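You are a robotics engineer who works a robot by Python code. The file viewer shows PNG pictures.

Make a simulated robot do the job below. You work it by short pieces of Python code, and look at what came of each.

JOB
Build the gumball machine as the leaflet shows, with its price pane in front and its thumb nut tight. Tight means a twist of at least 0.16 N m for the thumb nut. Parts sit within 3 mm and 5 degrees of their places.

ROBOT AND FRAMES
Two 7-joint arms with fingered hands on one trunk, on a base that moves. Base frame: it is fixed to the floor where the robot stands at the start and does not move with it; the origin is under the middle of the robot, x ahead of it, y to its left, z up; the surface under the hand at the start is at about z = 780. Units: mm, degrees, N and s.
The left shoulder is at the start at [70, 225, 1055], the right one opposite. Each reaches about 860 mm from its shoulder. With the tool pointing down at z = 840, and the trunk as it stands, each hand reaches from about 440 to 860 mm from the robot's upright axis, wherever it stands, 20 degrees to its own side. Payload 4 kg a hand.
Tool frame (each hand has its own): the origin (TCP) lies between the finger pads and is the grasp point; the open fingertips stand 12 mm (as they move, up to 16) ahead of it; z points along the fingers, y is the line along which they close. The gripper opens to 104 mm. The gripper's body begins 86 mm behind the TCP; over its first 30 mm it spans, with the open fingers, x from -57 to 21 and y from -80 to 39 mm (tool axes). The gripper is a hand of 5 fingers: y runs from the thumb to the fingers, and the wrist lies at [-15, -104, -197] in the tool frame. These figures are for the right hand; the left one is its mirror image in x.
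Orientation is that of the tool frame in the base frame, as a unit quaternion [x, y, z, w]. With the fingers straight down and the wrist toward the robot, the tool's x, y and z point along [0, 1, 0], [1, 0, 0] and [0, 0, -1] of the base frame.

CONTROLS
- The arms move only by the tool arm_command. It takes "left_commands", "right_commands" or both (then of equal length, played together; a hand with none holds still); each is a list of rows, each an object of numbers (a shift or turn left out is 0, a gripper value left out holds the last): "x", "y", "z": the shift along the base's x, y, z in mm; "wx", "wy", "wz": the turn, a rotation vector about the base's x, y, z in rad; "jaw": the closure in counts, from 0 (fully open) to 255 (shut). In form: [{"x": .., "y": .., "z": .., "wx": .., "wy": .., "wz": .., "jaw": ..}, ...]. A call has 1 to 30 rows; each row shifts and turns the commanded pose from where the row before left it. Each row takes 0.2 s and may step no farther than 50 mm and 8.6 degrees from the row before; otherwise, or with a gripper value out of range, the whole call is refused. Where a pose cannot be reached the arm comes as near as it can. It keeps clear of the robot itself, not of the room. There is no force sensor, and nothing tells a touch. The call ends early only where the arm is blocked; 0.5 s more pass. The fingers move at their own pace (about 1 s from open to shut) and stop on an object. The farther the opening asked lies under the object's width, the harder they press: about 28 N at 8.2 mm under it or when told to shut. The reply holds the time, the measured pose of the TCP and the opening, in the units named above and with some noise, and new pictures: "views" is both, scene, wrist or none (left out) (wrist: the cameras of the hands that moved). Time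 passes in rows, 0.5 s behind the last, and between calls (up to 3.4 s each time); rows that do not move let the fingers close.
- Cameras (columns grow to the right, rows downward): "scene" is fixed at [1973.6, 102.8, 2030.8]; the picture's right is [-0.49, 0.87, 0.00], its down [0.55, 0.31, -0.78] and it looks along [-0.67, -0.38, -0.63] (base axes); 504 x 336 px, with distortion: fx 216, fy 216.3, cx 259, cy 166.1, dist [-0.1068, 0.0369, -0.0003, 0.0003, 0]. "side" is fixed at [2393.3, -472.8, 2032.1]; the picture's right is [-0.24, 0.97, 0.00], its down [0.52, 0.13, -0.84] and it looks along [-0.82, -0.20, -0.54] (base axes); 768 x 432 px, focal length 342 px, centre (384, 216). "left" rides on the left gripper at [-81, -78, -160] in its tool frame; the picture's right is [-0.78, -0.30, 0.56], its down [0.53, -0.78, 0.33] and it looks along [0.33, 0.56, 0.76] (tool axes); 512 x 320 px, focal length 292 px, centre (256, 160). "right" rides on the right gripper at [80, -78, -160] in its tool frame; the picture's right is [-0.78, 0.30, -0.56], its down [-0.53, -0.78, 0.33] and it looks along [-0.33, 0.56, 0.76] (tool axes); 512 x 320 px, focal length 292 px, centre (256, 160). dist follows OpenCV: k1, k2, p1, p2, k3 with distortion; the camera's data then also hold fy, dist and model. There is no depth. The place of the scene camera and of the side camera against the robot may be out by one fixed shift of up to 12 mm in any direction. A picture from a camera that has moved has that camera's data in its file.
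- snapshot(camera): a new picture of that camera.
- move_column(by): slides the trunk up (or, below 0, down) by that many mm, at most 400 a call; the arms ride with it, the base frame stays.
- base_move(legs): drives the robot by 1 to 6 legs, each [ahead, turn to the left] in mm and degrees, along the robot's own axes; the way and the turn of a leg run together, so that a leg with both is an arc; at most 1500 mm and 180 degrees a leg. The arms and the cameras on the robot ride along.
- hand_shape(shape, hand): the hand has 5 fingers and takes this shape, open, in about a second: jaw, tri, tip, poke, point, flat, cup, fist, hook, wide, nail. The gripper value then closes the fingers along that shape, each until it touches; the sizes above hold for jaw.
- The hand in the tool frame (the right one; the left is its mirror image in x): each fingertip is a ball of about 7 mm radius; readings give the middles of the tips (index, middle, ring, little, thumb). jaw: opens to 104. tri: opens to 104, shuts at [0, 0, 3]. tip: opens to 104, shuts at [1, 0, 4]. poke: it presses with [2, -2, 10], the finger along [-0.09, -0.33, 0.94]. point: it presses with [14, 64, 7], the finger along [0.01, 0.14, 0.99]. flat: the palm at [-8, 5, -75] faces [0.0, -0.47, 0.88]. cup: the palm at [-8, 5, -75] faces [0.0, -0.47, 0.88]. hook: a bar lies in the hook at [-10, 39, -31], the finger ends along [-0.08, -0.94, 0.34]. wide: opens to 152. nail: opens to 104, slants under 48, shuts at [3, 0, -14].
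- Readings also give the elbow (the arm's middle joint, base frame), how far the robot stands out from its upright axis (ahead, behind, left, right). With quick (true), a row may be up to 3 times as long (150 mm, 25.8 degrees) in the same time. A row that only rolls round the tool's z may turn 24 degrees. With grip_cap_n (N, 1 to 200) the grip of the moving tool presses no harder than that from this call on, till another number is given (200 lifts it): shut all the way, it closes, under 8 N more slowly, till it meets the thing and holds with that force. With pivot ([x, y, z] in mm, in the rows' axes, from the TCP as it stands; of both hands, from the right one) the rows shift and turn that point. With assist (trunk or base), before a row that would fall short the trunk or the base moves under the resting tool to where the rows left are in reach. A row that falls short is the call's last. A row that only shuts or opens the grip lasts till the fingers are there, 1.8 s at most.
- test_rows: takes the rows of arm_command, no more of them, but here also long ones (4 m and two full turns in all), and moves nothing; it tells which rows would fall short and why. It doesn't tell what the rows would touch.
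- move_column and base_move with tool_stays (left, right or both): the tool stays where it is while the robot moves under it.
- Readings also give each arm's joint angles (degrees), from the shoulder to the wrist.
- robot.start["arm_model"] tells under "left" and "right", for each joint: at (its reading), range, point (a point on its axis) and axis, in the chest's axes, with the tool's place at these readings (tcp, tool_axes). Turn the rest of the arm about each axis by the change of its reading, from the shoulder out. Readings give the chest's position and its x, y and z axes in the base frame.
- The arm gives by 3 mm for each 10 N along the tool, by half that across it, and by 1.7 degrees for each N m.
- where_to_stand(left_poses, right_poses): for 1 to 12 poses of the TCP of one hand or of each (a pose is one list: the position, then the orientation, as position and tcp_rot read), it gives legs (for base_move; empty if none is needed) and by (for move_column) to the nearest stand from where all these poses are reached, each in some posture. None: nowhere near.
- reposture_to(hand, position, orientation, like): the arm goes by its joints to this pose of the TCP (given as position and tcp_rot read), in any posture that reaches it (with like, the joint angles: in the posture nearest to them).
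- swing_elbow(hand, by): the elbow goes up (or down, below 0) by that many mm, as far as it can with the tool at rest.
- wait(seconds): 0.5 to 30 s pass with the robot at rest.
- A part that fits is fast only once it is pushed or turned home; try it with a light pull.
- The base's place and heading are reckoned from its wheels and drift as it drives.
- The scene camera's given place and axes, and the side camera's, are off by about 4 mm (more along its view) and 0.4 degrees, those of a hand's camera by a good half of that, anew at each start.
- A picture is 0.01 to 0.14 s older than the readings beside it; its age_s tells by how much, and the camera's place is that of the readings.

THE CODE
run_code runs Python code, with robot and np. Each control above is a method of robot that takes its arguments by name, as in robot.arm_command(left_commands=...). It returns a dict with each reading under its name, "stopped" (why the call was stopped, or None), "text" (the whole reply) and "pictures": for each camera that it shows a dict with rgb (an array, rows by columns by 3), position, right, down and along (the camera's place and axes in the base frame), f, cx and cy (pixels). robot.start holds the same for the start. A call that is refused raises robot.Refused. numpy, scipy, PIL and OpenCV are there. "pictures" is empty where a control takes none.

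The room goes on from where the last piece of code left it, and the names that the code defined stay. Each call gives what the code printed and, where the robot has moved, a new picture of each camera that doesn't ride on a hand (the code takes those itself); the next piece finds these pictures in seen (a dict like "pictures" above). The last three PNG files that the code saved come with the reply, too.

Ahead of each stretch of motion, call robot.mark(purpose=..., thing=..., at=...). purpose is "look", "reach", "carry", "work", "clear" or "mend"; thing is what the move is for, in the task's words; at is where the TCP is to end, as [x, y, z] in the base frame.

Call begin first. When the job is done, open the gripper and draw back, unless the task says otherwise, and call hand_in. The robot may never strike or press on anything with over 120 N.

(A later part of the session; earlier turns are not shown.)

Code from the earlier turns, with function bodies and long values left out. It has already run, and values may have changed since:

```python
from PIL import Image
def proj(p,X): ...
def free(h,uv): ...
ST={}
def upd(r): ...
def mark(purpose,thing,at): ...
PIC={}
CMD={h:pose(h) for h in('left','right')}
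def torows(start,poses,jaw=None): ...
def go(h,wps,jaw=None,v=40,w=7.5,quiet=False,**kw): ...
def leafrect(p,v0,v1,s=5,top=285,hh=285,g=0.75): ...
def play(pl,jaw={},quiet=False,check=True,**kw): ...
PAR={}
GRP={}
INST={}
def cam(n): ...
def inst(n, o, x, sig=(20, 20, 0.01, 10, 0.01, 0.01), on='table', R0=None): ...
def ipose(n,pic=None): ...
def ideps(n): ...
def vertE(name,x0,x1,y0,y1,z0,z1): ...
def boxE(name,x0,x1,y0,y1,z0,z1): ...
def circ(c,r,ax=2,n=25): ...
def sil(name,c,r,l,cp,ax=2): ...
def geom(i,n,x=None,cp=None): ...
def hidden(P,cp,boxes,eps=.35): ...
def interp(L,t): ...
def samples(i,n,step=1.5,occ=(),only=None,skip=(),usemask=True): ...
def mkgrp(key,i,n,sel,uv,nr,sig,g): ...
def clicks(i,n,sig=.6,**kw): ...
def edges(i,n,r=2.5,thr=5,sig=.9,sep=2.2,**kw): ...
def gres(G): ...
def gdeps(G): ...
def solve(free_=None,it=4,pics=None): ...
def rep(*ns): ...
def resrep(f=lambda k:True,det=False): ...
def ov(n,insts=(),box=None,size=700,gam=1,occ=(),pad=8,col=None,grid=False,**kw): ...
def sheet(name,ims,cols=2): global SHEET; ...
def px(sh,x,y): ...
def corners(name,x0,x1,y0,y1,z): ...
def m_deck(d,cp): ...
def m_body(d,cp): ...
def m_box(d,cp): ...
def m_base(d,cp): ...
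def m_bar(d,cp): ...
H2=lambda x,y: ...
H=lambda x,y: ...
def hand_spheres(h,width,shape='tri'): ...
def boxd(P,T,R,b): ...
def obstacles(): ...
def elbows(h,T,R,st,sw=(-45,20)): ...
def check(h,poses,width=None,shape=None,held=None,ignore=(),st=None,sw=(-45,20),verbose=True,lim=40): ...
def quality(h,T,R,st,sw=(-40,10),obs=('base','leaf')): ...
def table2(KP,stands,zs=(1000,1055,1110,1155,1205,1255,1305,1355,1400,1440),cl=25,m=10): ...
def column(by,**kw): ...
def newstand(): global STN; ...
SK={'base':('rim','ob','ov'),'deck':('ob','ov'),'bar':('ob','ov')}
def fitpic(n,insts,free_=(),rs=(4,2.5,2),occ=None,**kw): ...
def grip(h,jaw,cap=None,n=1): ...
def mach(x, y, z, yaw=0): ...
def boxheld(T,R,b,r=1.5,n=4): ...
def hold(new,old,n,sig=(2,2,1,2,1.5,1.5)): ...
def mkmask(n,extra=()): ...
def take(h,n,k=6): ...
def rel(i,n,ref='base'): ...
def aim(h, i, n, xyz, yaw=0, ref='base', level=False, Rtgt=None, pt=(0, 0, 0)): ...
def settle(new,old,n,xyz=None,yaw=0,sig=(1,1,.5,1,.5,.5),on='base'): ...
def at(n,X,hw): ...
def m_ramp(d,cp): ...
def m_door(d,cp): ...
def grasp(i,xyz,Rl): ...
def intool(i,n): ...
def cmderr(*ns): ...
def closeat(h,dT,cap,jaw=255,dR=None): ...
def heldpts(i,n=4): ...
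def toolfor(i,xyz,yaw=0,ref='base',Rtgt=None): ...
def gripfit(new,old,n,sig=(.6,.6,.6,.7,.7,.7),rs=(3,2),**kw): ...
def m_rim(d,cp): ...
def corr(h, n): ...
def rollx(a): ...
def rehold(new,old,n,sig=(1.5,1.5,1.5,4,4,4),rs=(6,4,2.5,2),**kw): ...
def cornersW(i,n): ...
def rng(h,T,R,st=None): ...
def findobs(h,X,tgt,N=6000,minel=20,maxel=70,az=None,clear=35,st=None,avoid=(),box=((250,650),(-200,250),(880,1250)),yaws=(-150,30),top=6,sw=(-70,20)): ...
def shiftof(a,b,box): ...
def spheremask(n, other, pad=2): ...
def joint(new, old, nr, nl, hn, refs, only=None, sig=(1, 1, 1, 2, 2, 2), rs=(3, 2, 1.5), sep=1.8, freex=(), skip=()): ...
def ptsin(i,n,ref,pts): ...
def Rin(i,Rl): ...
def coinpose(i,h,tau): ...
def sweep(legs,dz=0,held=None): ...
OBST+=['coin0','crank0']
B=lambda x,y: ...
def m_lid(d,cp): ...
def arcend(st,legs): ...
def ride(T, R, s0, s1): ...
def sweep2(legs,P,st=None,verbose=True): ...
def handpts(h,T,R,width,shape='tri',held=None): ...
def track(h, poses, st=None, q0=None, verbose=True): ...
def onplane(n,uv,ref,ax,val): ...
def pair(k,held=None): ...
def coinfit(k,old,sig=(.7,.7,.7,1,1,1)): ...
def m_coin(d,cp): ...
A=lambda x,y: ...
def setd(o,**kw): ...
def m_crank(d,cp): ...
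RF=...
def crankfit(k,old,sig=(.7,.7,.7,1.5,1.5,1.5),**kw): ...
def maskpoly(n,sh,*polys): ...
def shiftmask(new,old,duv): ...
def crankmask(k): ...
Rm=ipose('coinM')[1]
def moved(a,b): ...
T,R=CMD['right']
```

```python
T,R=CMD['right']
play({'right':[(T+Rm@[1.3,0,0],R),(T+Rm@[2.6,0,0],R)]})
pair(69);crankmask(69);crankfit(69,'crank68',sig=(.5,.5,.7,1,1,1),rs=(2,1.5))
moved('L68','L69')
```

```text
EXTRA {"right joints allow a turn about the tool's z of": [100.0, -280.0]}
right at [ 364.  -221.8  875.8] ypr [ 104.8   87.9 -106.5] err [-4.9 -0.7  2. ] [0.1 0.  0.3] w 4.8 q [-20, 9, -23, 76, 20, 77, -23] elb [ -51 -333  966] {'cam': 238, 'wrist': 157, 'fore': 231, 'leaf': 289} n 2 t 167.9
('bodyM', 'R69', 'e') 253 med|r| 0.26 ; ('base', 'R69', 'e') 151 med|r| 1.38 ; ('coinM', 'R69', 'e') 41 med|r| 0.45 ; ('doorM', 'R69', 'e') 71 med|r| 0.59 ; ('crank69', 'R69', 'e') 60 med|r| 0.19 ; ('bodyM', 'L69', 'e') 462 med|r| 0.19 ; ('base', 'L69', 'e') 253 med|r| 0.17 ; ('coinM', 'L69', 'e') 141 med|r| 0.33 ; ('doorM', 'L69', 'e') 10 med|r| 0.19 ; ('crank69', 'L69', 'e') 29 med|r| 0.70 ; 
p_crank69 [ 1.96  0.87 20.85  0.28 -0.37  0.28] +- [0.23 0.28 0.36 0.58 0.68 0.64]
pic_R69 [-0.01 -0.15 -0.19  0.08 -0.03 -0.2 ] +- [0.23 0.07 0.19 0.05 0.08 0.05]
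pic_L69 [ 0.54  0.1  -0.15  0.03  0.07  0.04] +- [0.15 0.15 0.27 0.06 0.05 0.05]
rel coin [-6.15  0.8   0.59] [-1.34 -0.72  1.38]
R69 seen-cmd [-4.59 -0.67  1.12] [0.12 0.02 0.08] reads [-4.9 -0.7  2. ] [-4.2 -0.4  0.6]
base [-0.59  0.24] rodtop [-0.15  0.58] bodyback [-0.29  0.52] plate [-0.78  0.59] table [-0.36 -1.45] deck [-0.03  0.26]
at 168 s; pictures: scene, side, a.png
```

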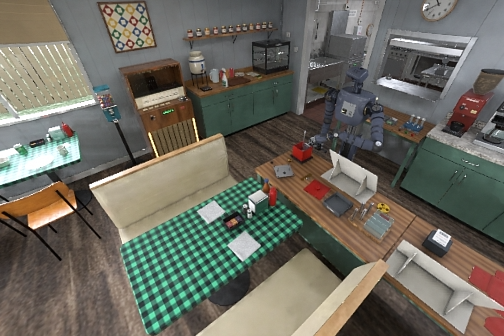

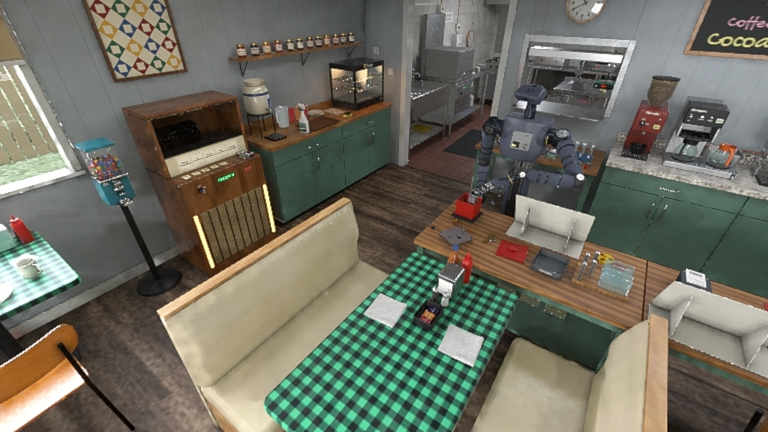

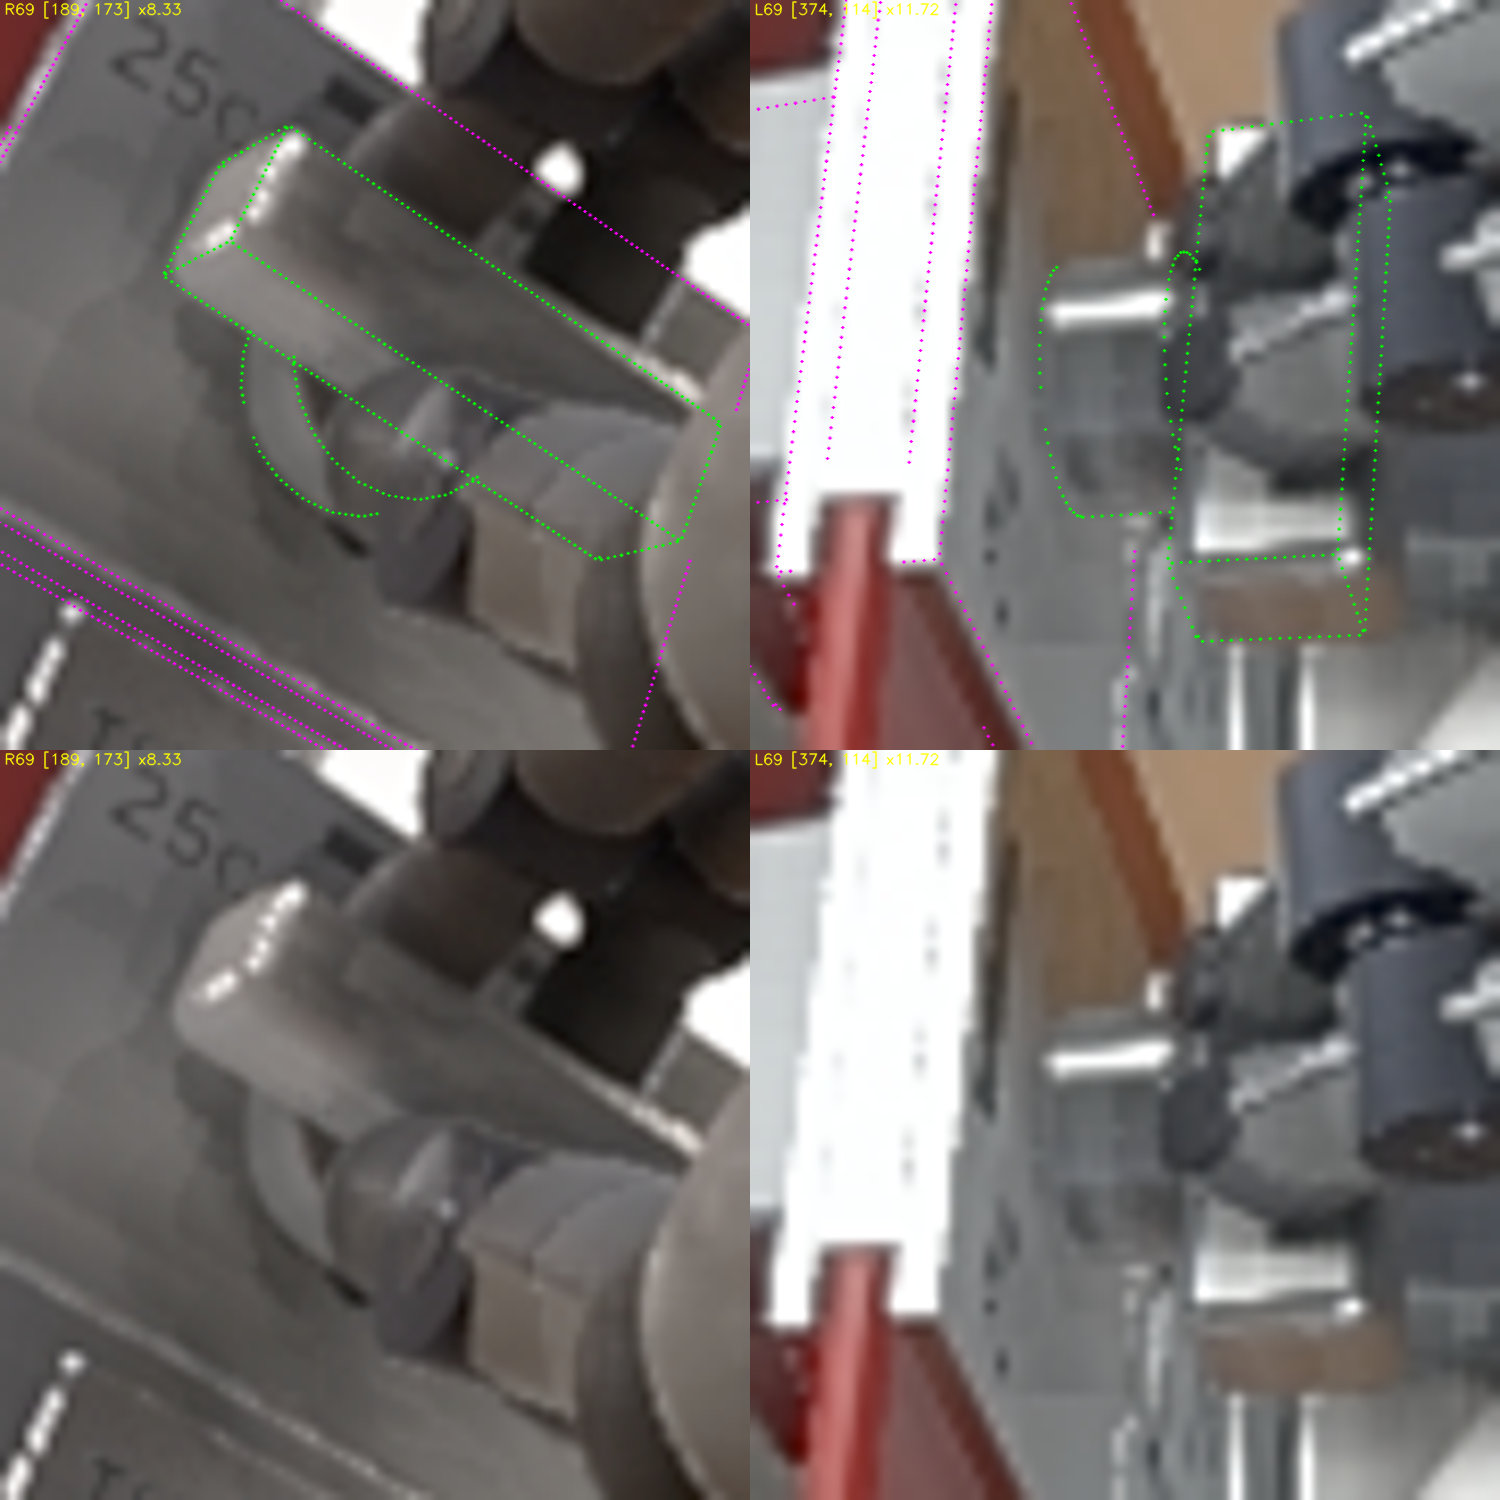

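```python
T,R=CMD['right']
play({'right':[(T+Rm@[-4,0,0],R),(T+Rm@[-8,0,0],R)]})
pair(70);crankmask(70);crankfit(70,'crank69',sig=(.5,.5,.7,1,1,1),rs=(2,1.5))
moved('L69','L70')
```

```text
EXTRA {"right joints allow a turn about the tool's z of": [110.0, -320.0]}
right at [ 361.4 -220.5  875.5] ypr [ 110.8   87.8 -112.6] err [0.5 0.5 1.7] [ 0.1 -0.2  0.1] w 4.7 q [-20, 9, -23, 76, 20, 78, -23] elb [ -52 -332  967] {'cam': 240, 'wrist': 160, 'fore': 233, 'leaf': 288} n 2 t 168.6
('bodyM', 'R70', 'e') 249 med|r| 0.30 ; ('base', 'R70', 'e') 134 med|r| 1.02 ; ('doorM', 'R70', 'e') 69 med|r| 0.63 ; ('crank70', 'R70', 'e') 69 med|r| 0.18 ; ('bodyM', 'L70', 'e') 462 med|r| 0.25 ; ('base', 'L70', 'e') 253 med|r| 0.23 ; ('coinM', 'L70', 'e') 103 med|r| 1.24 ; ('doorM', 'L70', 'e') 10 med|r| 0.47 ; ('crank70', 'L70', 'e') 33 med|r| 0.51 ; ('coinM', 'R70', 'e') 39 med|r| 1.21 ; 
p_crank70 [ 2.18  0.83 20.2  -0.33 -0.46 -0.48] +- [0.21 0.24 0.3  0.55 0.64 0.5 ]
pic_R70 [ 0.81 -1.25 -0.67 -0.01 -0.02 -0.02] +- [0.24 0.08 0.21 0.05 0.08 0.05]
pic_L70 [ 0.43  0.32 -0.02  0.06 -0.03  0.  ] +- [0.16 0.18 0.3  0.06 0.05 0.06]
rel coin [-8.81  1.25  0.14] [-1.73 -1.43  1.03]
R70 seen-cmd [ 1.42 -0.58  0.63] [ 0.06 -0.19  0.16] reads [0.5 0.5 1.7] [0.7 0.9 0.9]
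base [ 1.22 -0.5 ] rodtop [ 0.55 -0.25] bodyback [ 1.23 -1.01] plate [ 3.76 -1.27] table [ 1.22 -1.47] deck [ 0.01 -0.36]
at 169 s; pictures: scene, side, a.png
```

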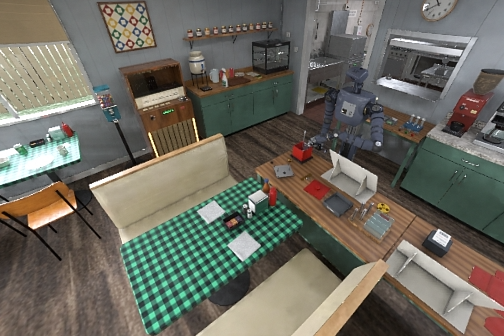

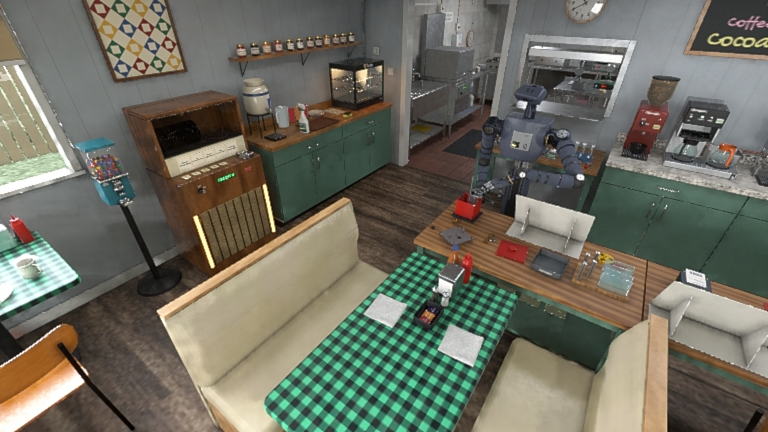

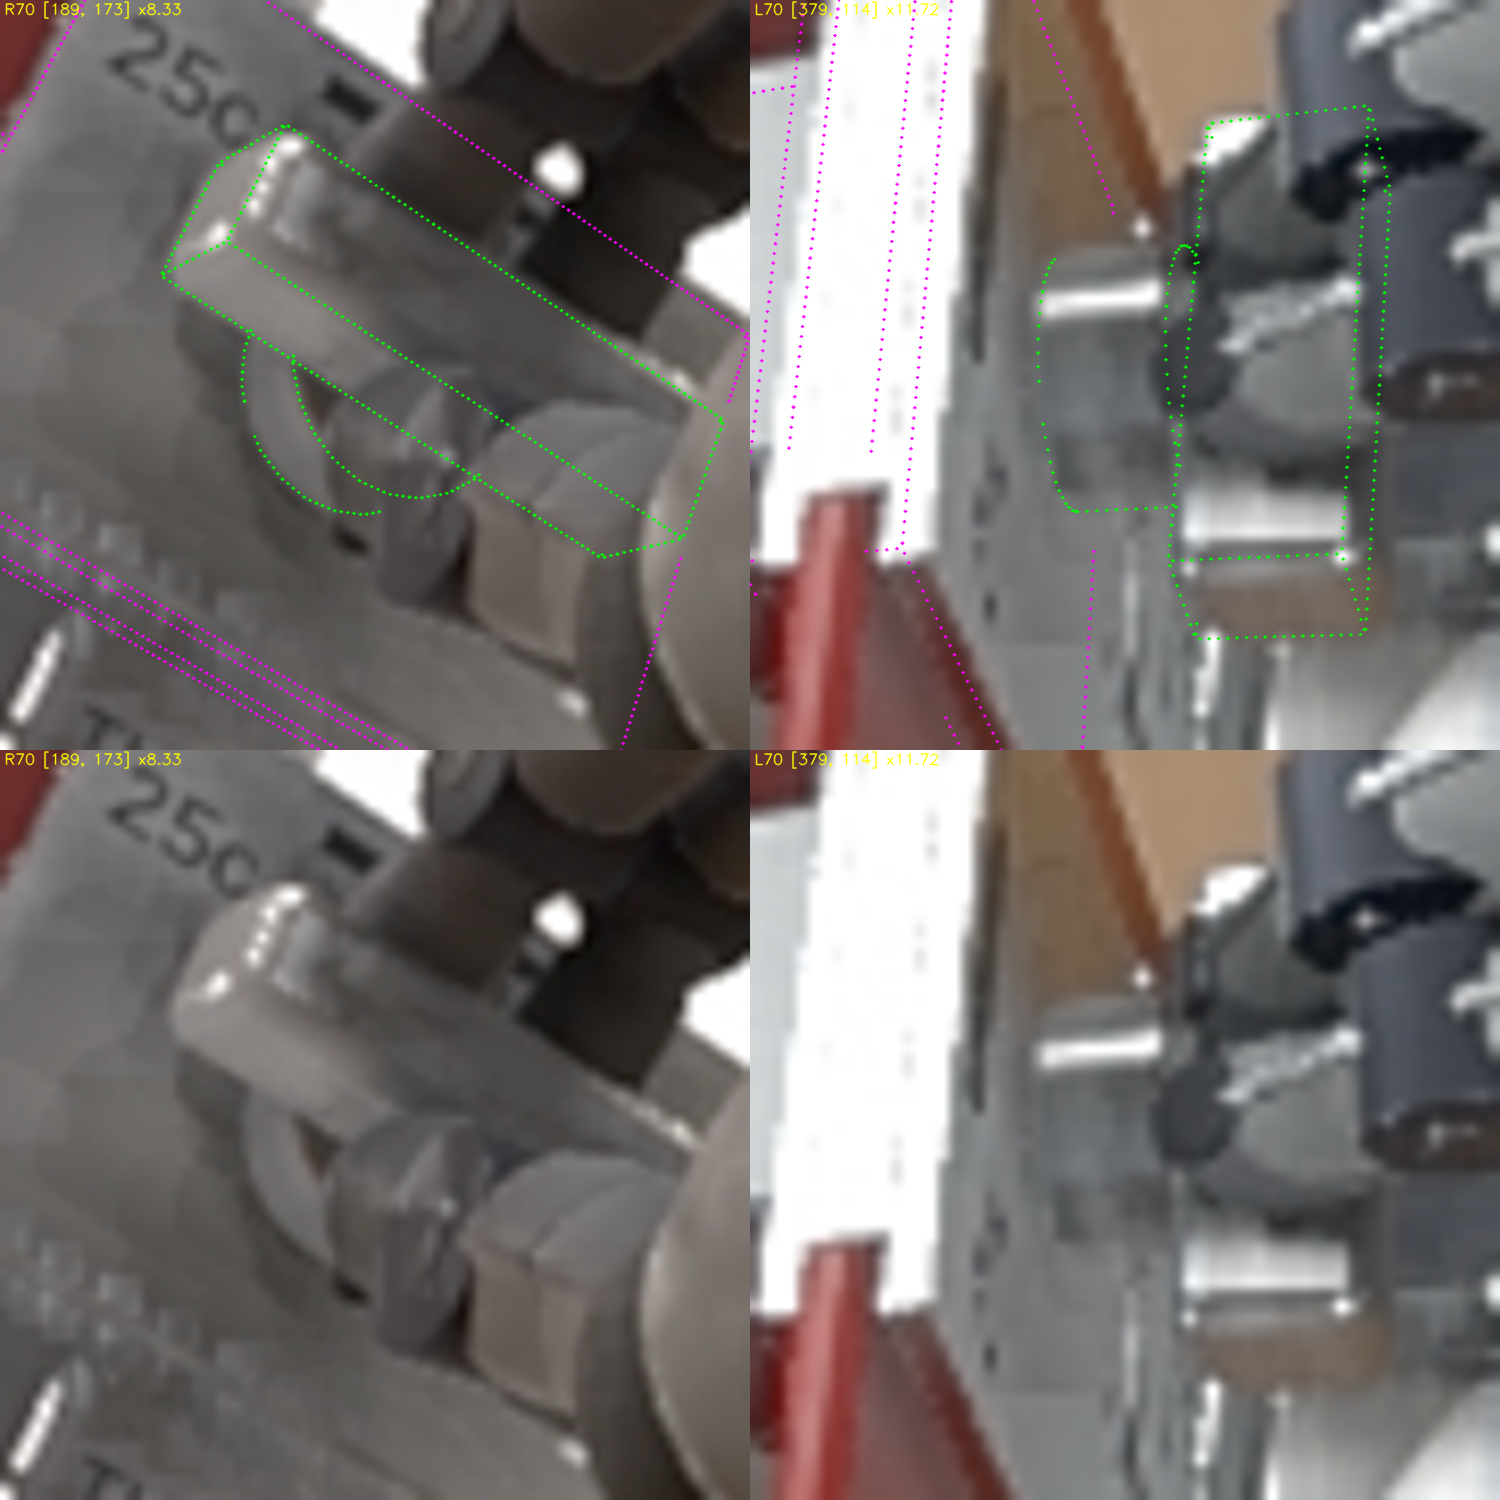

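```python
T,R=CMD['right']
mark('clear','crank',T+Rm@[-30,0,0])
Tn=T+Rm@[3.6,0,-.3]
rows=torows(CMD['right'],[(Tn,R),(Tn,R)])+[dict(jaw=190)];upd(robot.arm_command(right_commands=rows));CMD['right']=(Tn,R);print(ST['right_fingertips'])
go('right',[(Tn+Rm@[-32,0,0],R)],v=20)
pair(71)
for n in('R71','L71'):
    for r_ in(3,2):
        for i,kw in RF.items(): edges(i,n,r=r_,occ=['coinM','doorM','bodyM','crankM'],**kw)
        solve(['pic_'+n],it=2)
resrep(lambda k:k[1] in('R71','L71'))
inst('crankM','crank',[-6.2,.8,23.25,0,1,0],[1,1,1,2,2,2],on='coinM')
for r_ in(2.5,1.5,1.5):
    for n in('R71','L71'): edges('crankM',n,r=r_,sep=1.2)
    solve(['p_crankM'],it=2)
rep('p_crankM');moved('L65','L71')
sheet('a.png',[ov('R71',['crankM','coinM','bodyM'],size=800,pad=50,gam=.7,occ=['crankM','coinM','doorM']),ov('L71',['crankM','coinM','bodyM'],size=800,pad=50,gam=.7,occ=['crankM','coinM','doorM'])],cols=2)
```

```text
[[9.0, 21.5, 3.9], [-8.1, 20.1, 4.1], [-25.0, -5.7, -58.1], [-37.2, -8.1, -62.6], [0.0, -21.6, 3.1]]
EXTRA {"right joints allow a turn about the tool's z of": [340.0, -320.0]}
right at [ 329.9 -220.7  874. ] ypr [ 103.2   87.9 -105.1] err [-2.6 -0.2  0.4] [0.1 0.1 0.1] w 26.5 q [-23, 12, -27, 78, 23, 81, -26] elb [ -66 -349  973] {'cam': 271, 'wrist': 191, 'fore': 265, 'leaf': 305} n 3 t 171.5
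('bodyM', 'R71', 'e') 230 med|r| 0.23 ; ('base', 'R71', 'e') 148 med|r| 0.47 ; ('coinM', 'R71', 'e') 81 med|r| 0.35 ; ('doorM', 'R71', 'e') 67 med|r| 0.71 ; ('bodyM', 'L71', 'e') 460 med|r| 0.26 ; ('base', 'L71', 'e') 253 med|r| 0.32 ; ('coinM', 'L71', 'e') 134 med|r| 1.16 ; ('doorM', 'L71', 'e') 10 med|r| 0.09 ; 
p_crankM [-6.04  0.29 23.57 -0.47 -0.31  1.15] +- [0.13 0.2  0.19 0.52 0.44 0.6 ]
base [0.07 0.09] rodtop [-0.05  0.08] bodyback [ 0.42 -0.16] plate [ 1.75 -0.21] table [-0.25  0.08] deck [0.01 0.01]
at 171 s; pictures: scene, side, a.png
```

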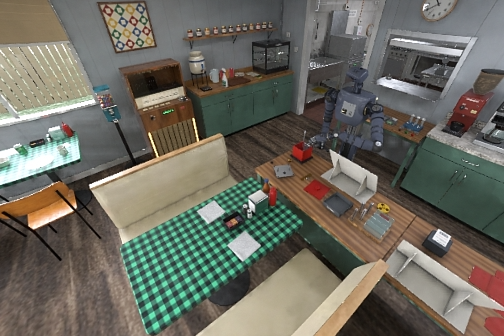

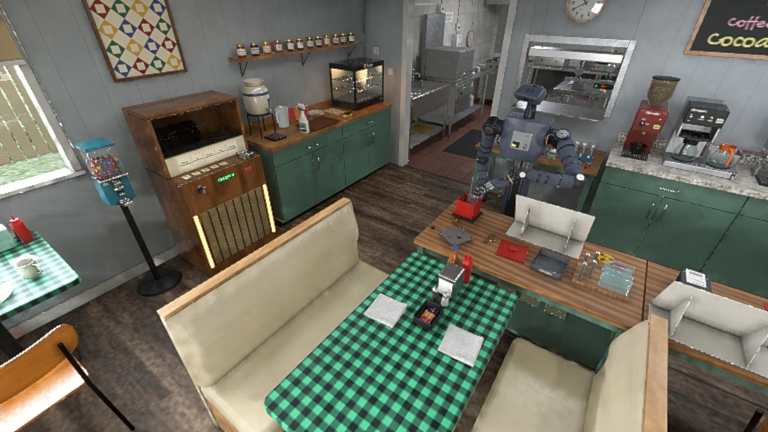

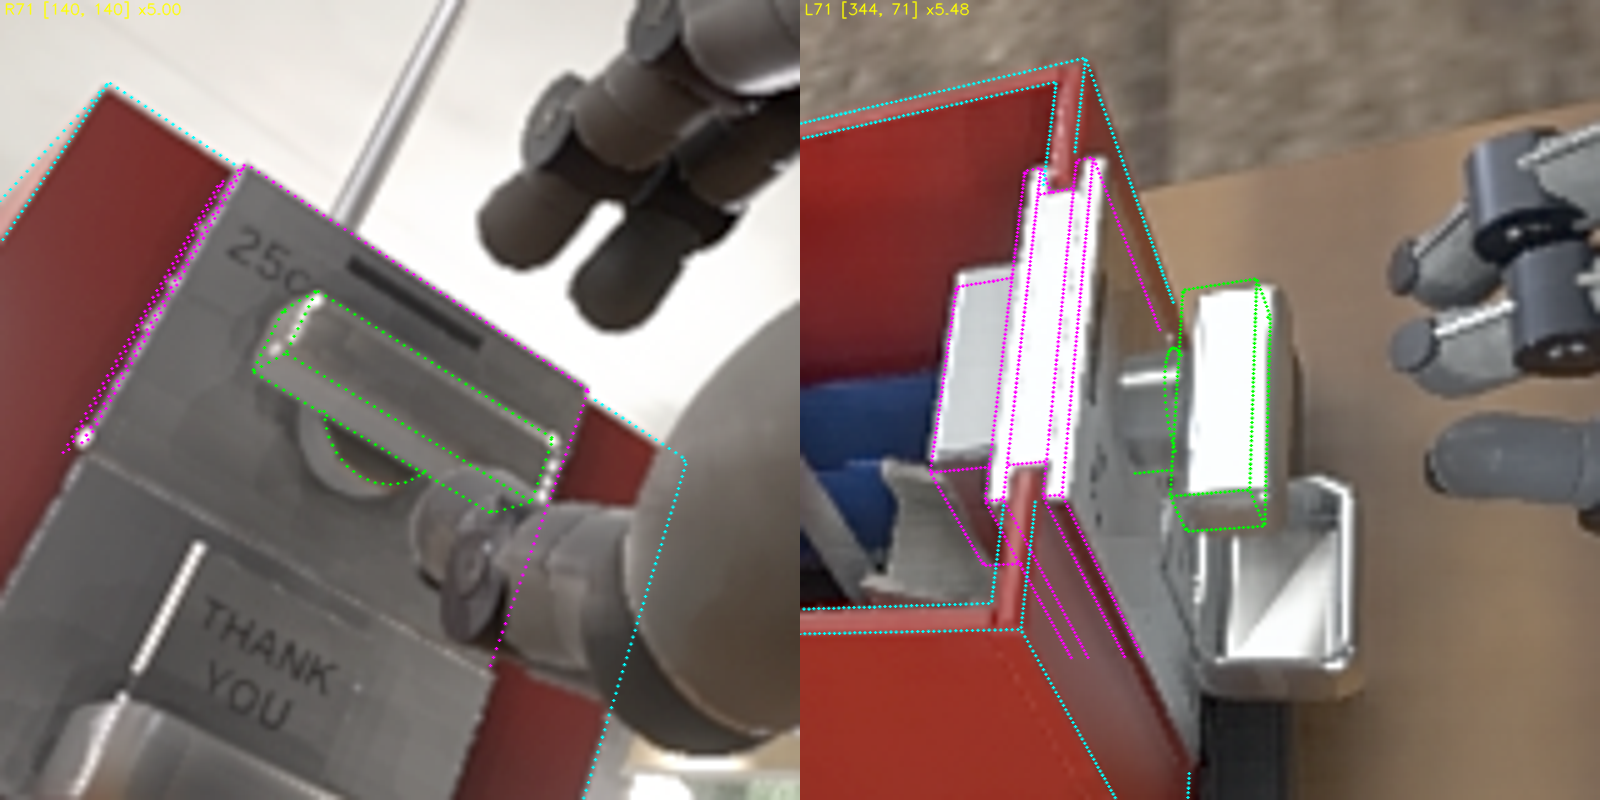

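```python
rep('p_bodyM');print(INST['bodyM']['on'])
def clone(new,old,sig): inst(new,INST[old]['o'],PAR['p_'+old]['x'].copy(),sig,on=INST[old]['on'],R0=INST[old]['R0'])
def dropgrp(f):
    for k in [k for k in GRP if f(k)]: GRP.pop(k)
dropgrp(lambda k:k[1] in('R71','L71','R70','L70'))
clone('bodyN','bodyM',[1,1,.5,1,.5,.5]);inst('coinN','coin',PAR['p_coinM']['x'].copy(),[1,1,1,1,1,1],on='bodyN');inst('crankN','crank',PAR['p_crankM']['x'].copy(),[1,1,1,2,2,2],on='coinN');inst('doorN','door',PAR['p_doorM']['x'].copy(),[1,1,1,1,1,1],on='bodyN')
oc=['bodyN','coinN','crankN','doorN']
for r_ in(3,2,1.5):
    for n in('R71','L71'):
        edges('base',n,r=max(r_,2),occ=oc,only=('rod','thr','ot'));edges('bodyN',n,r=r_,occ=oc,skip=('ob','so','si','sb'));edges('coinN',n,r=r_,occ=oc,only=('fvF','ft','kt'),sep=1.2);edges('crankN',n,r=r_,occ=oc,sep=1.2)
    edges('deck0','L71',r=2,occ=oc,skip=SK['deck'])
    solve(['pic_R71','pic_L71','p_bodyN','p_coinN','p_crankN'],it=2)
rep('p_bodyN','p_coinN','p_crankN','pic_L71','pic_R71');resrep(lambda k:k[1] in('R71','L71'))
sheet('a.png',[ov('R71',['crankN','coinN','bodyN','base'],box=(20,60,340,320),size=900,gam=.7,occ=oc),ov('L71',['crankN','coinN','bodyN','base'],box=(250,60,470,280),size=900,gam=.7,occ=oc)],cols=2)
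```

```text
p_bodyM [ 0.85 -0.53 15.67  0.04  0.   -0.16] +- [0.12 0.14 0.21 0.07 0.06 0.06]
base
p_bodyN [ 0.52 -0.62 15.76 -0.17 -0.15 -0.54] +- [0.21 0.21 0.21 0.07 0.08 0.11]
p_coinN [-60.93   1.02  57.02  -0.19   0.07   0.12] +- [0.3  0.34 0.18 0.16 0.28 0.36]
p_crankN [-5.13 -0.17 23.98  0.36 -0.93  1.63] +- [0.2  0.34 0.27 0.54 0.49 0.81]
pic_L71 [ 0.54  0.17 -0.64 -0.01 -0.02  0.02] +- [0.17 0.21 0.3  0.06 0.04 0.05]
pic_R71 [ 0.1  -0.61 -0.81 -0.   -0.02 -0.07] +- [0.36 0.22 0.1  0.06 0.09 0.07]
('base', 'R71', 'e') 188 med|r| 0.32 ; ('bodyN', 'R71', 'e') 230 med|r| 0.20 ; ('coinN', 'R71', 'e') 67 med|r| 0.10 ; ('crankN', 'R71', 'e') 130 med|r| 0.26 ; ('base', 'L71', 'e') 358 med|r| 0.20 ; ('bodyN', 'L71', 'e') 508 med|r| 0.19 ; ('coinN', 'L71', 'e') 159 med|r| 0.18 ; ('crankN', 'L71', 'e') 62 med|r| 0.46 ; ('deck0', 'L71', 'e') 41 med|r| 0.08 ;
at 171 s; pictures: a.png
```

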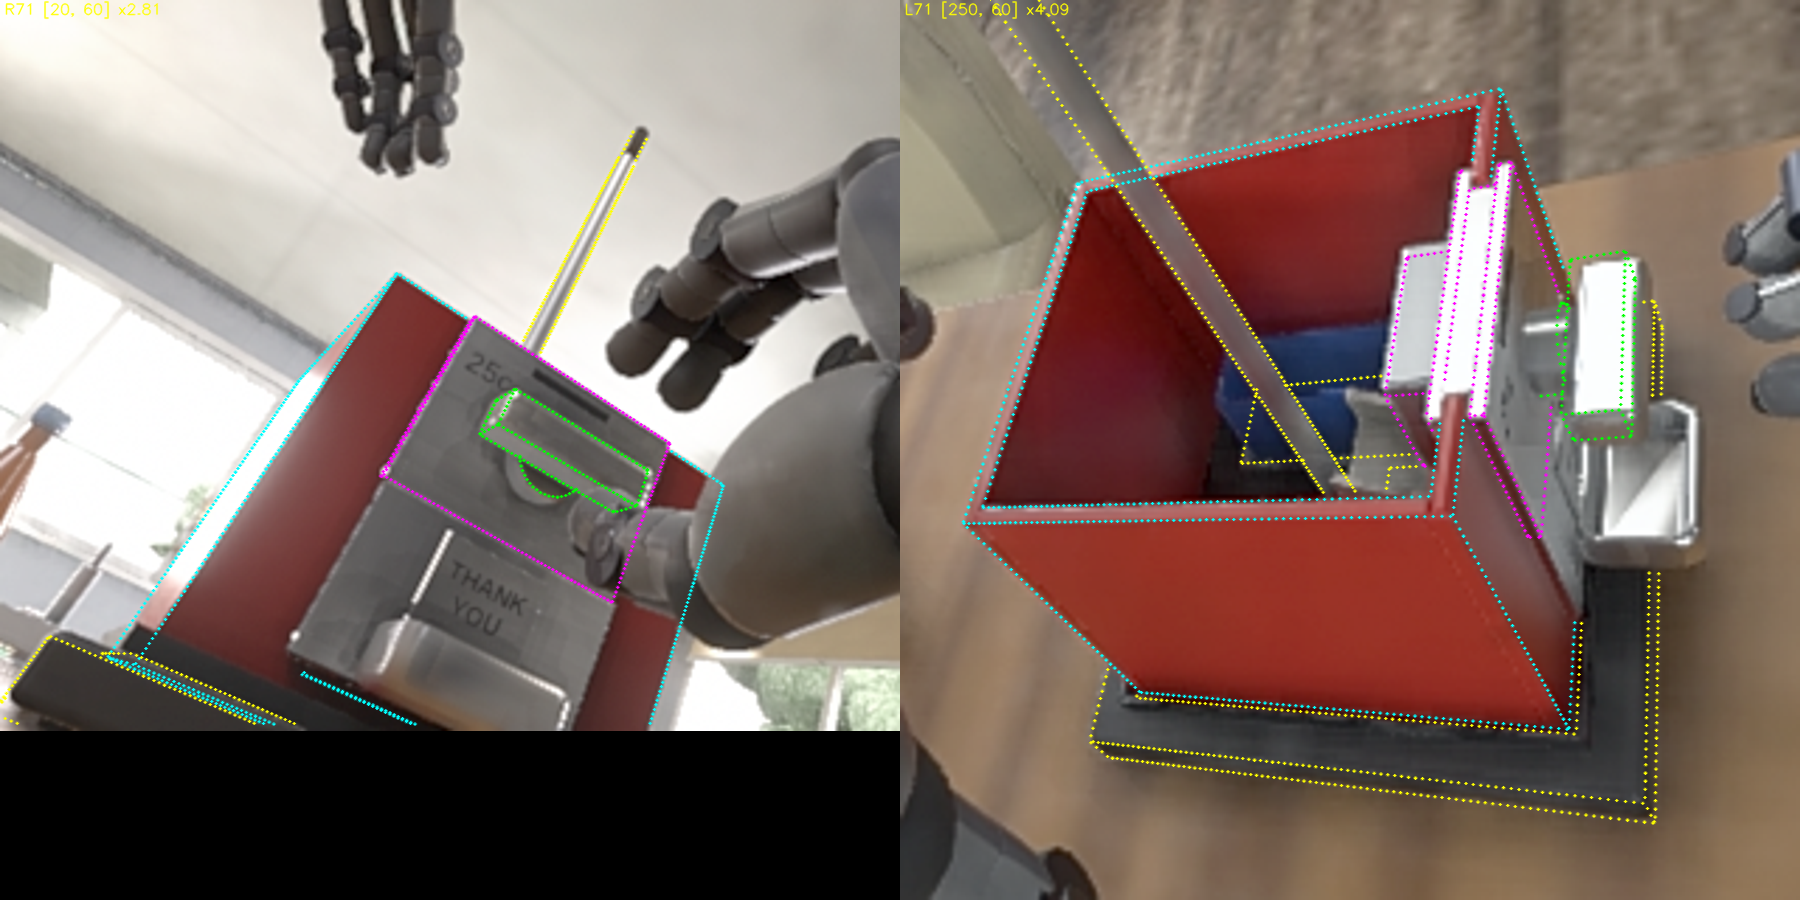

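```python
for a,b in(('bodyM','bodyN'),('coinM','coinN')): PAR['p_'+a]['x'][:]=(PAR['p_'+a]['x']+2*PAR['p_'+b]['x'])/3
OBST.append('crankM')
for n,p in PIC.items():
    if 'position' not in p: continue
    X=np.array([[407,v,914] for v in(80,180,280,380,480)]);uv=proj(p,X);z=(X-p['position'])@p['along']
    ok=(z>0)&(uv[:,0]>0)&(uv[:,0]<512)&(uv[:,1]>0)&(uv[:,1]<320)
    if ok.any() and p['position'][0]<400: print(n,p['position'].round(),ok.astype(int),z.round())
```

```text
L1 [ 310.  -79. 1311.] [1 1 1 0 0] [409. 442. 476. 509. 542.]
leaf1 [ 111.  224. 1039.] [1 1 1 1 1] [293. 309. 326. 342. 358.]
leaf2 [ 168.  319. 1064.] [0 1 1 1 1] [217. 240. 264. 287. 310.]
leaf3 [ 172.  417. 1063.] [0 0 1 1 1] [178. 204. 230. 257. 283.]
L2 [ 140.  125. 1373.] [1 1 0 0 0] [503. 479. 454. 430. 406.]
L3 [ 385.  119. 1373.] [1 0 0 0 0] [325. 300. 275. 249. 224.]
L4 [ 386.  120. 1374.] [1 0 0 0 0] [325. 300. 275. 250. 225.]
L5 [ 386.  121. 1374.] [1 0 0 0 0] [325. 300. 275. 250. 224.]
L7 [ 386.  121. 1374.] [1 0 0 0 0] [325. 300. 275. 250. 224.]
R28 [ 311. -392. 1220.] [1 0 0 0 0] [472. 543. 613. 684. 754.]
L46 [ 264.  277. 1254.] [0 1 1 1 0] [272. 294. 316. 338. 360.]
L47 [ 264.  276. 1254.] [0 1 1 1 0] [272. 294. 316. 338. 360.]
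L49 [ 265.  277. 1254.] [0 1 1 1 0] [271. 294. 316. 338. 360.]
L58 [ 247.  282. 1254.] [0 1 1 1 1] [276. 301. 326. 351. 376.]
L59 [ 246.  283. 1254.] [0 1 1 1 1] [276. 301. 326. 351. 376.]
at 171 s; pictures: none, as the robot has not moved
```

```python
a=leafrect(PIC['leaf2'],190,497,s=5.5,top=235,hh=225);Image.fromarray(a).save('a.png')
b=leafrect(PIC['leaf1'],60,330,s=5.5,top=235,hh=225);Image.fromarray(b).save('b.png')
```

```text
at 171 s; pictures: a.png, b.png
```

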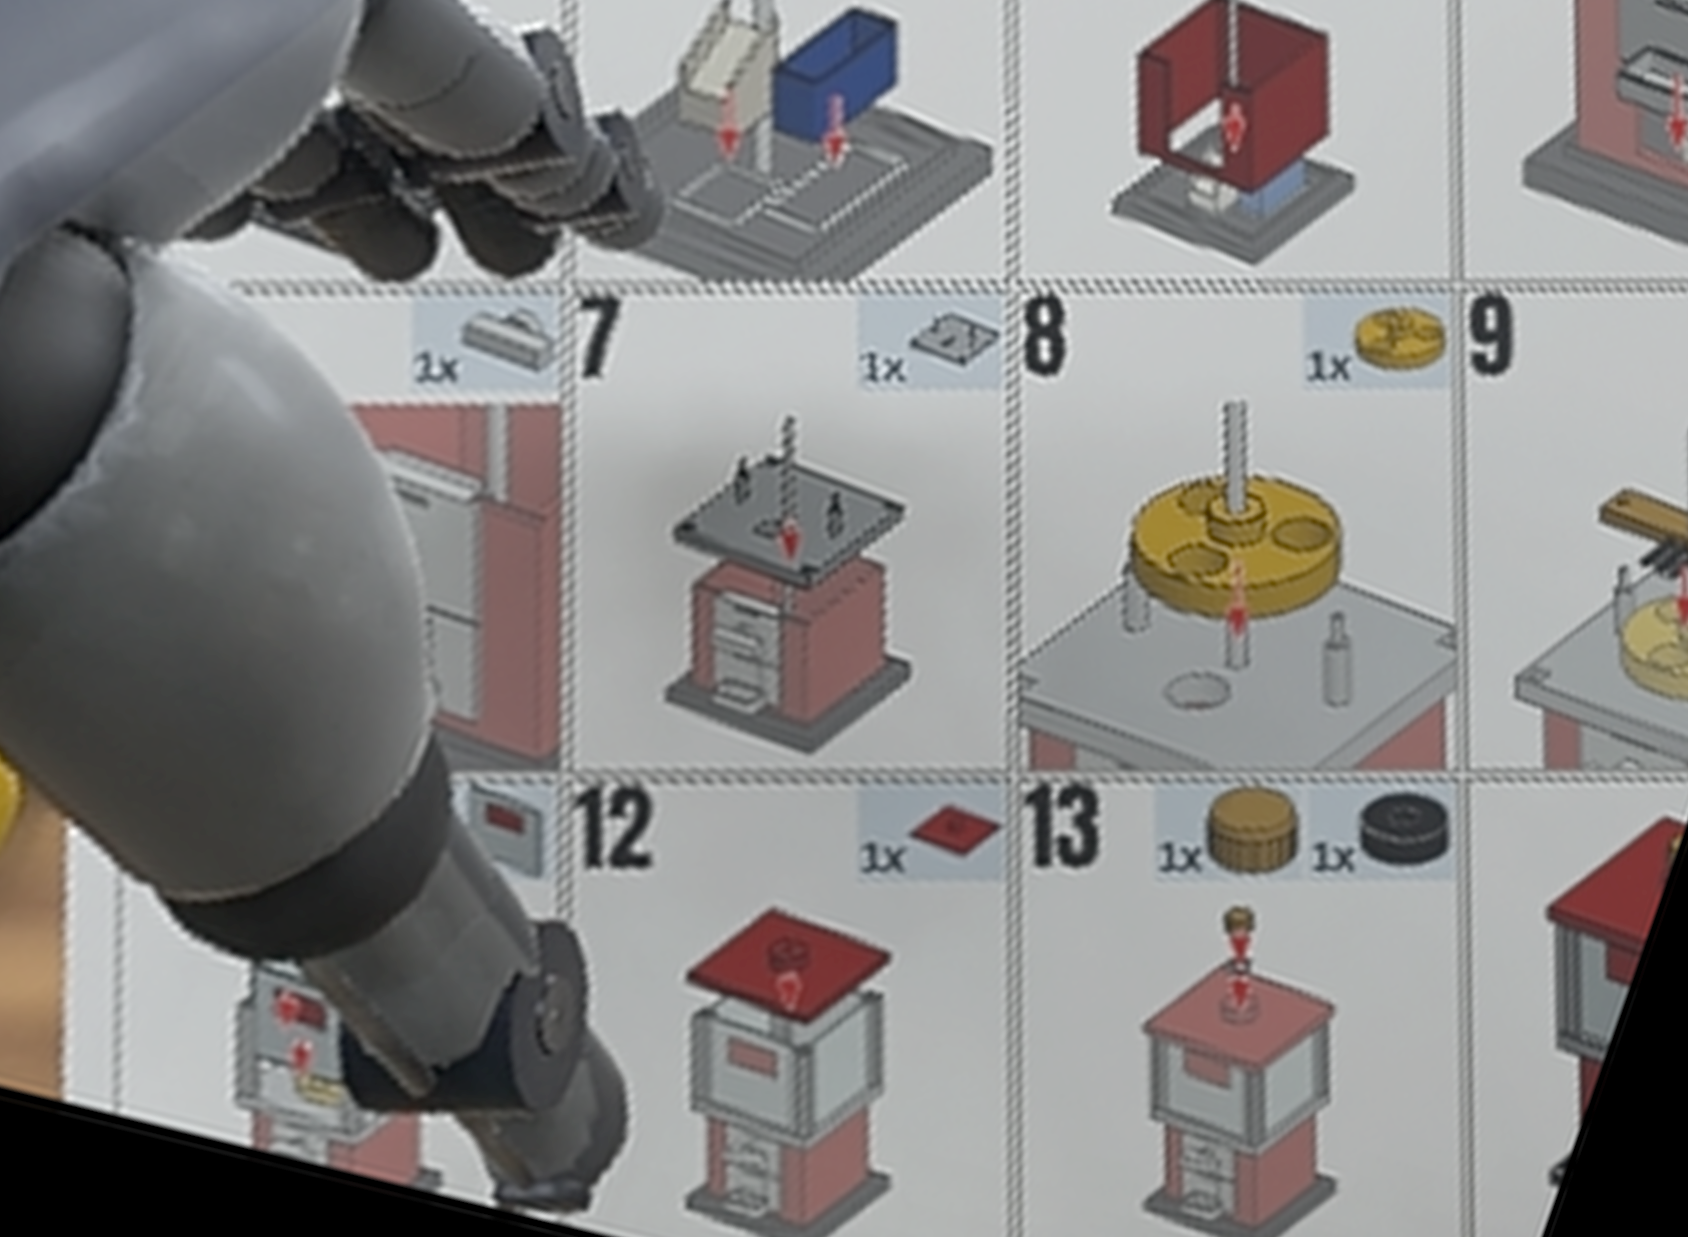

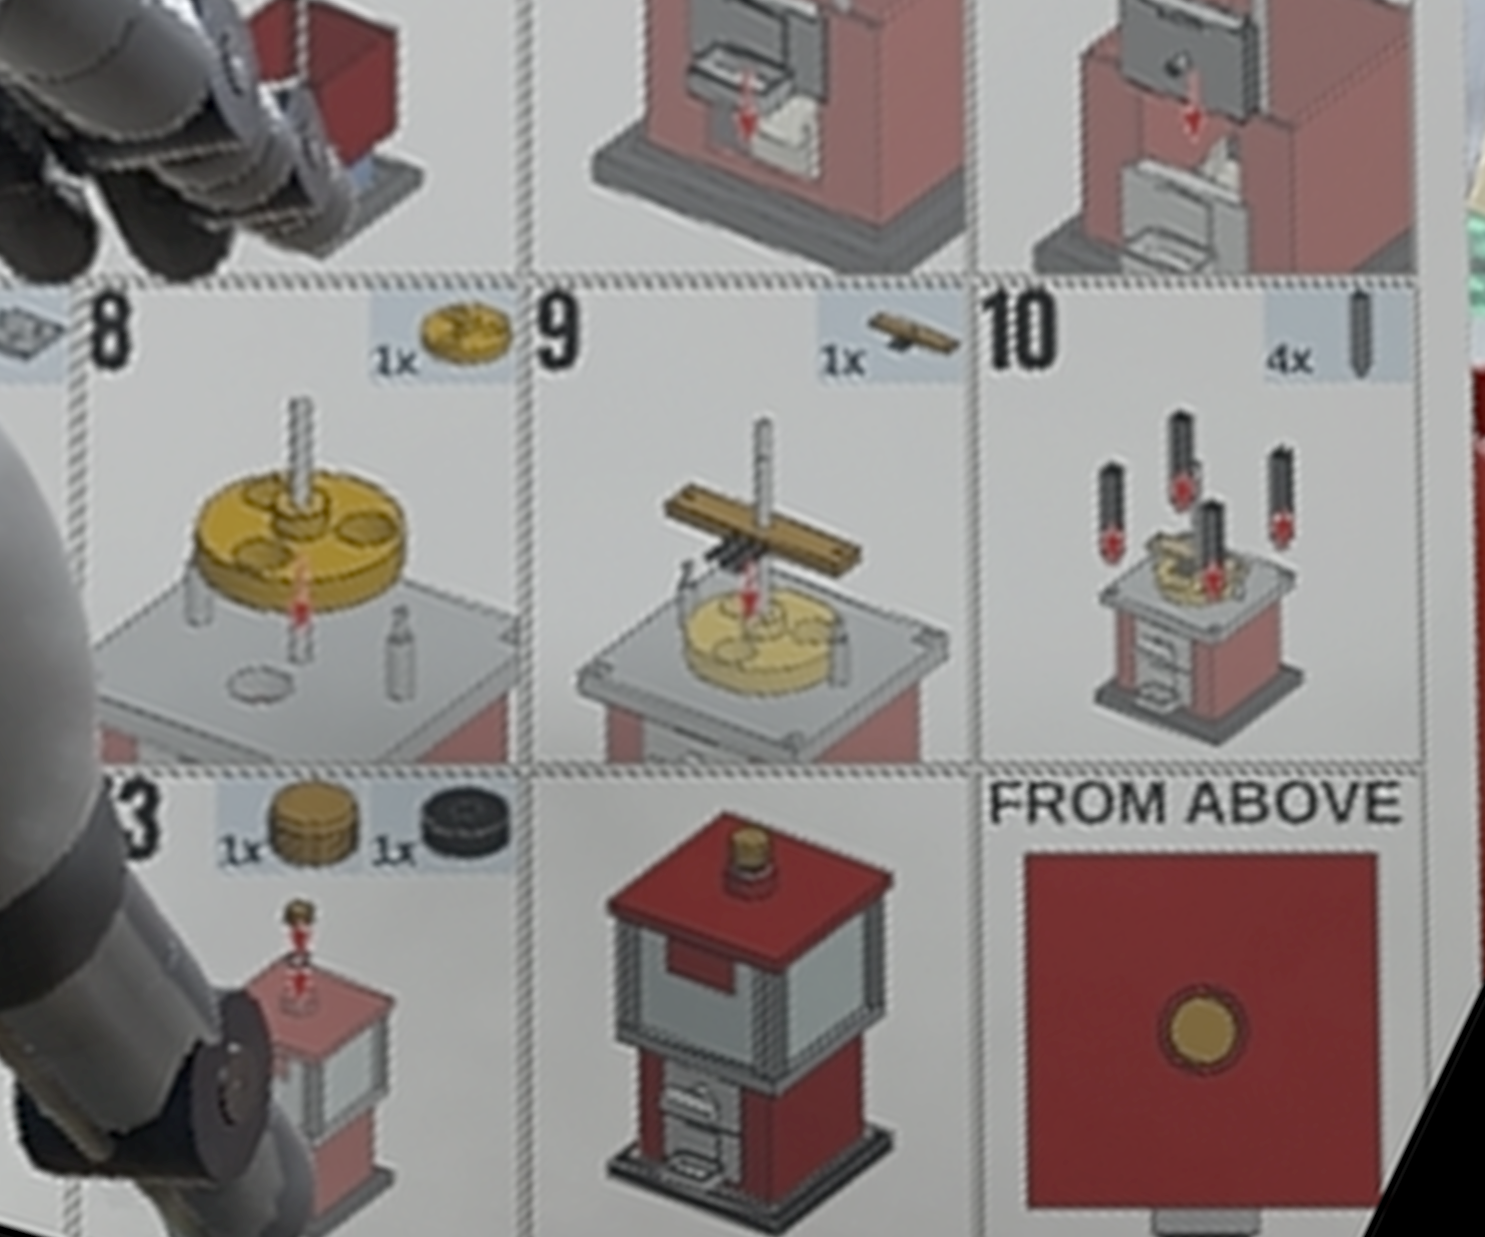

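```python
Td,Rd=ipose('deck0');rows=[]
for n,p in PIC.items():
    if 'Tm' not in p: continue
    c=cam(n);d=Td+[0,0,15]-c['position'];z=d@c['along']
    if z<50: continue
    uv=proj(c,Td+[0,0,15])
    if 0<uv[0]<512 and -20<uv[1]<340: rows.append((n,int(np.linalg.norm(d)),int(np.degrees(np.arcsin(-d[2]/np.linalg.norm(d)))),int(np.degrees(np.arctan2(d[1],d[0]))),int(free(p['hand'],np.array([uv]))[0]),('deck0',n,'e') in GRP))
print(rows)
```

```text
[('right0', 528, 54, 3, 42, True), ('L1', 681, 49, -11, 55, True), ('L2', 886, 40, -26, 17, True), ('L3', 739, 51, -38, 89, True), ('R3', 691, 49, 28, 28, True), ('R4', 531, 44, 27, 27, True), ('L4', 739, 51, -38, 89, False), ('R5', 395, 48, 26, 0, True), ('L5', 739, 51, -38, 89, False), ('L7', 739, 51, -38, 89, True), ('L8', 872, 53, -49, 68, False), ('R13', 326, 36, 41, 67, True), ('L13', 872, 53, -49, 68, False), ('R14', 247, 22, 56, 0, True), ('R15', 244, 23, 56, 0, True), ('R16', 517, 14, 14, 7, False), ('R17', 516, 12, 15, 9, False), ('R18', 543, 18, 14, 0, False), ('L18', 872, 53, -49, 68, False), ('R19', 493, 26, 34, 58, True), ('L19', 842, 56, -38, 112, False), ('R20', 453, 22, 30, 48, True), ('R21', 457, 21, 31, 52, True), ('R23', 483, 33, 5, 16, True), ('L27', 842, 56, -38, 112, False), ('R28', 647, 41, 27, 66, True), ('R29', 518, 19, 27, 4, False), ('R30', 504, 15, 27, 0, False), ('R31', 504, 15, 27, 0, False), ('R32', 527, 21, 27, 12, False), ('L33', 556, 38, -19, 0, False), ('R33', 458, 23, 36, 2, True), ('R34', 381, 14, 41, 0, True), ('R35', 380, 14, 41, 0, True), ('L36', 556, 38, -19, 0, False), ('L37', 556, 38, -19, 0, False), ('L38', 556, 38, -19, 0, False), ('L39', 556, 38, -19, 0, False), ('L40', 556, 38, -19, 0, False), ('L41', 556, 38, -19, 0, False), ('L42', 556, 38, -19, 0, False), ('L43', 557, 38, -19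, 0, False), ('L44', 557, 38, -19, 0, False), ('L45', 557, 38, -19, 0, False), ('L51', 659, 43, -19, 7, True), ('R52', 538, 8, 13, 60, False), ('L52', 555, 38, -19, 0, False), ('R53', 533, 7, 13, 47, False), ('L53', 555, 38, -19, 0, False), ('R54', 532, 6, 13, 52, False), ('L54', 555, 38, -19, 0, False), ('R55', 532, 6, 13, 56, False), ('L55', 555, 38, -19, 0, False), ('R56', 529, 4, 13, 67, False), ('L56', 554, 38, -19, 0, False), ('R57', 530, 4, 13, 68, False), ('L57', 555, 38, -19, 0, False), ('L63', 656, 44, -20, 12, True), ('R64', 551, 0, -3, 21, False), ('L64', 550, 36, -18, 0, False), ('R65', 543, 0, -3, 25, False), ('L65', 550, 36, -18, 0, False), ('R66', 541, 0, -3, 25, False), ('L66', 551, 36, -18, 0, False), ('R67', 537, 0, -3, 25, False), ('L67', 551, 36, -18, 0, False), ('R68', 533, 0, -3, 25, False), ('L68', 551, 36, -18, 0, False), ('R69', 533, 0, -3, 25, False), ('L69', 551, 36, -18, 0, False), ('R70', 535, 0, -3, 24, False), ('L70', 550, 36, -18, 0, False), ('R71', 567, 0, -3, 26, False), ('L71', 550, 36, -18, 0, True)]
at 171 s; pictures: none, as the robot has not moved
```

```python
sheet('a.png',[ov(n,[],box=at(n,Td+[0,0,20],hw),size=640,gam=.8) for n,hw in(('R13',100),('R14',130),('R20',72),('R34',85),('R5',85),('R19',70))],cols=3)
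```

```text
at 171 s; pictures: a.png
```

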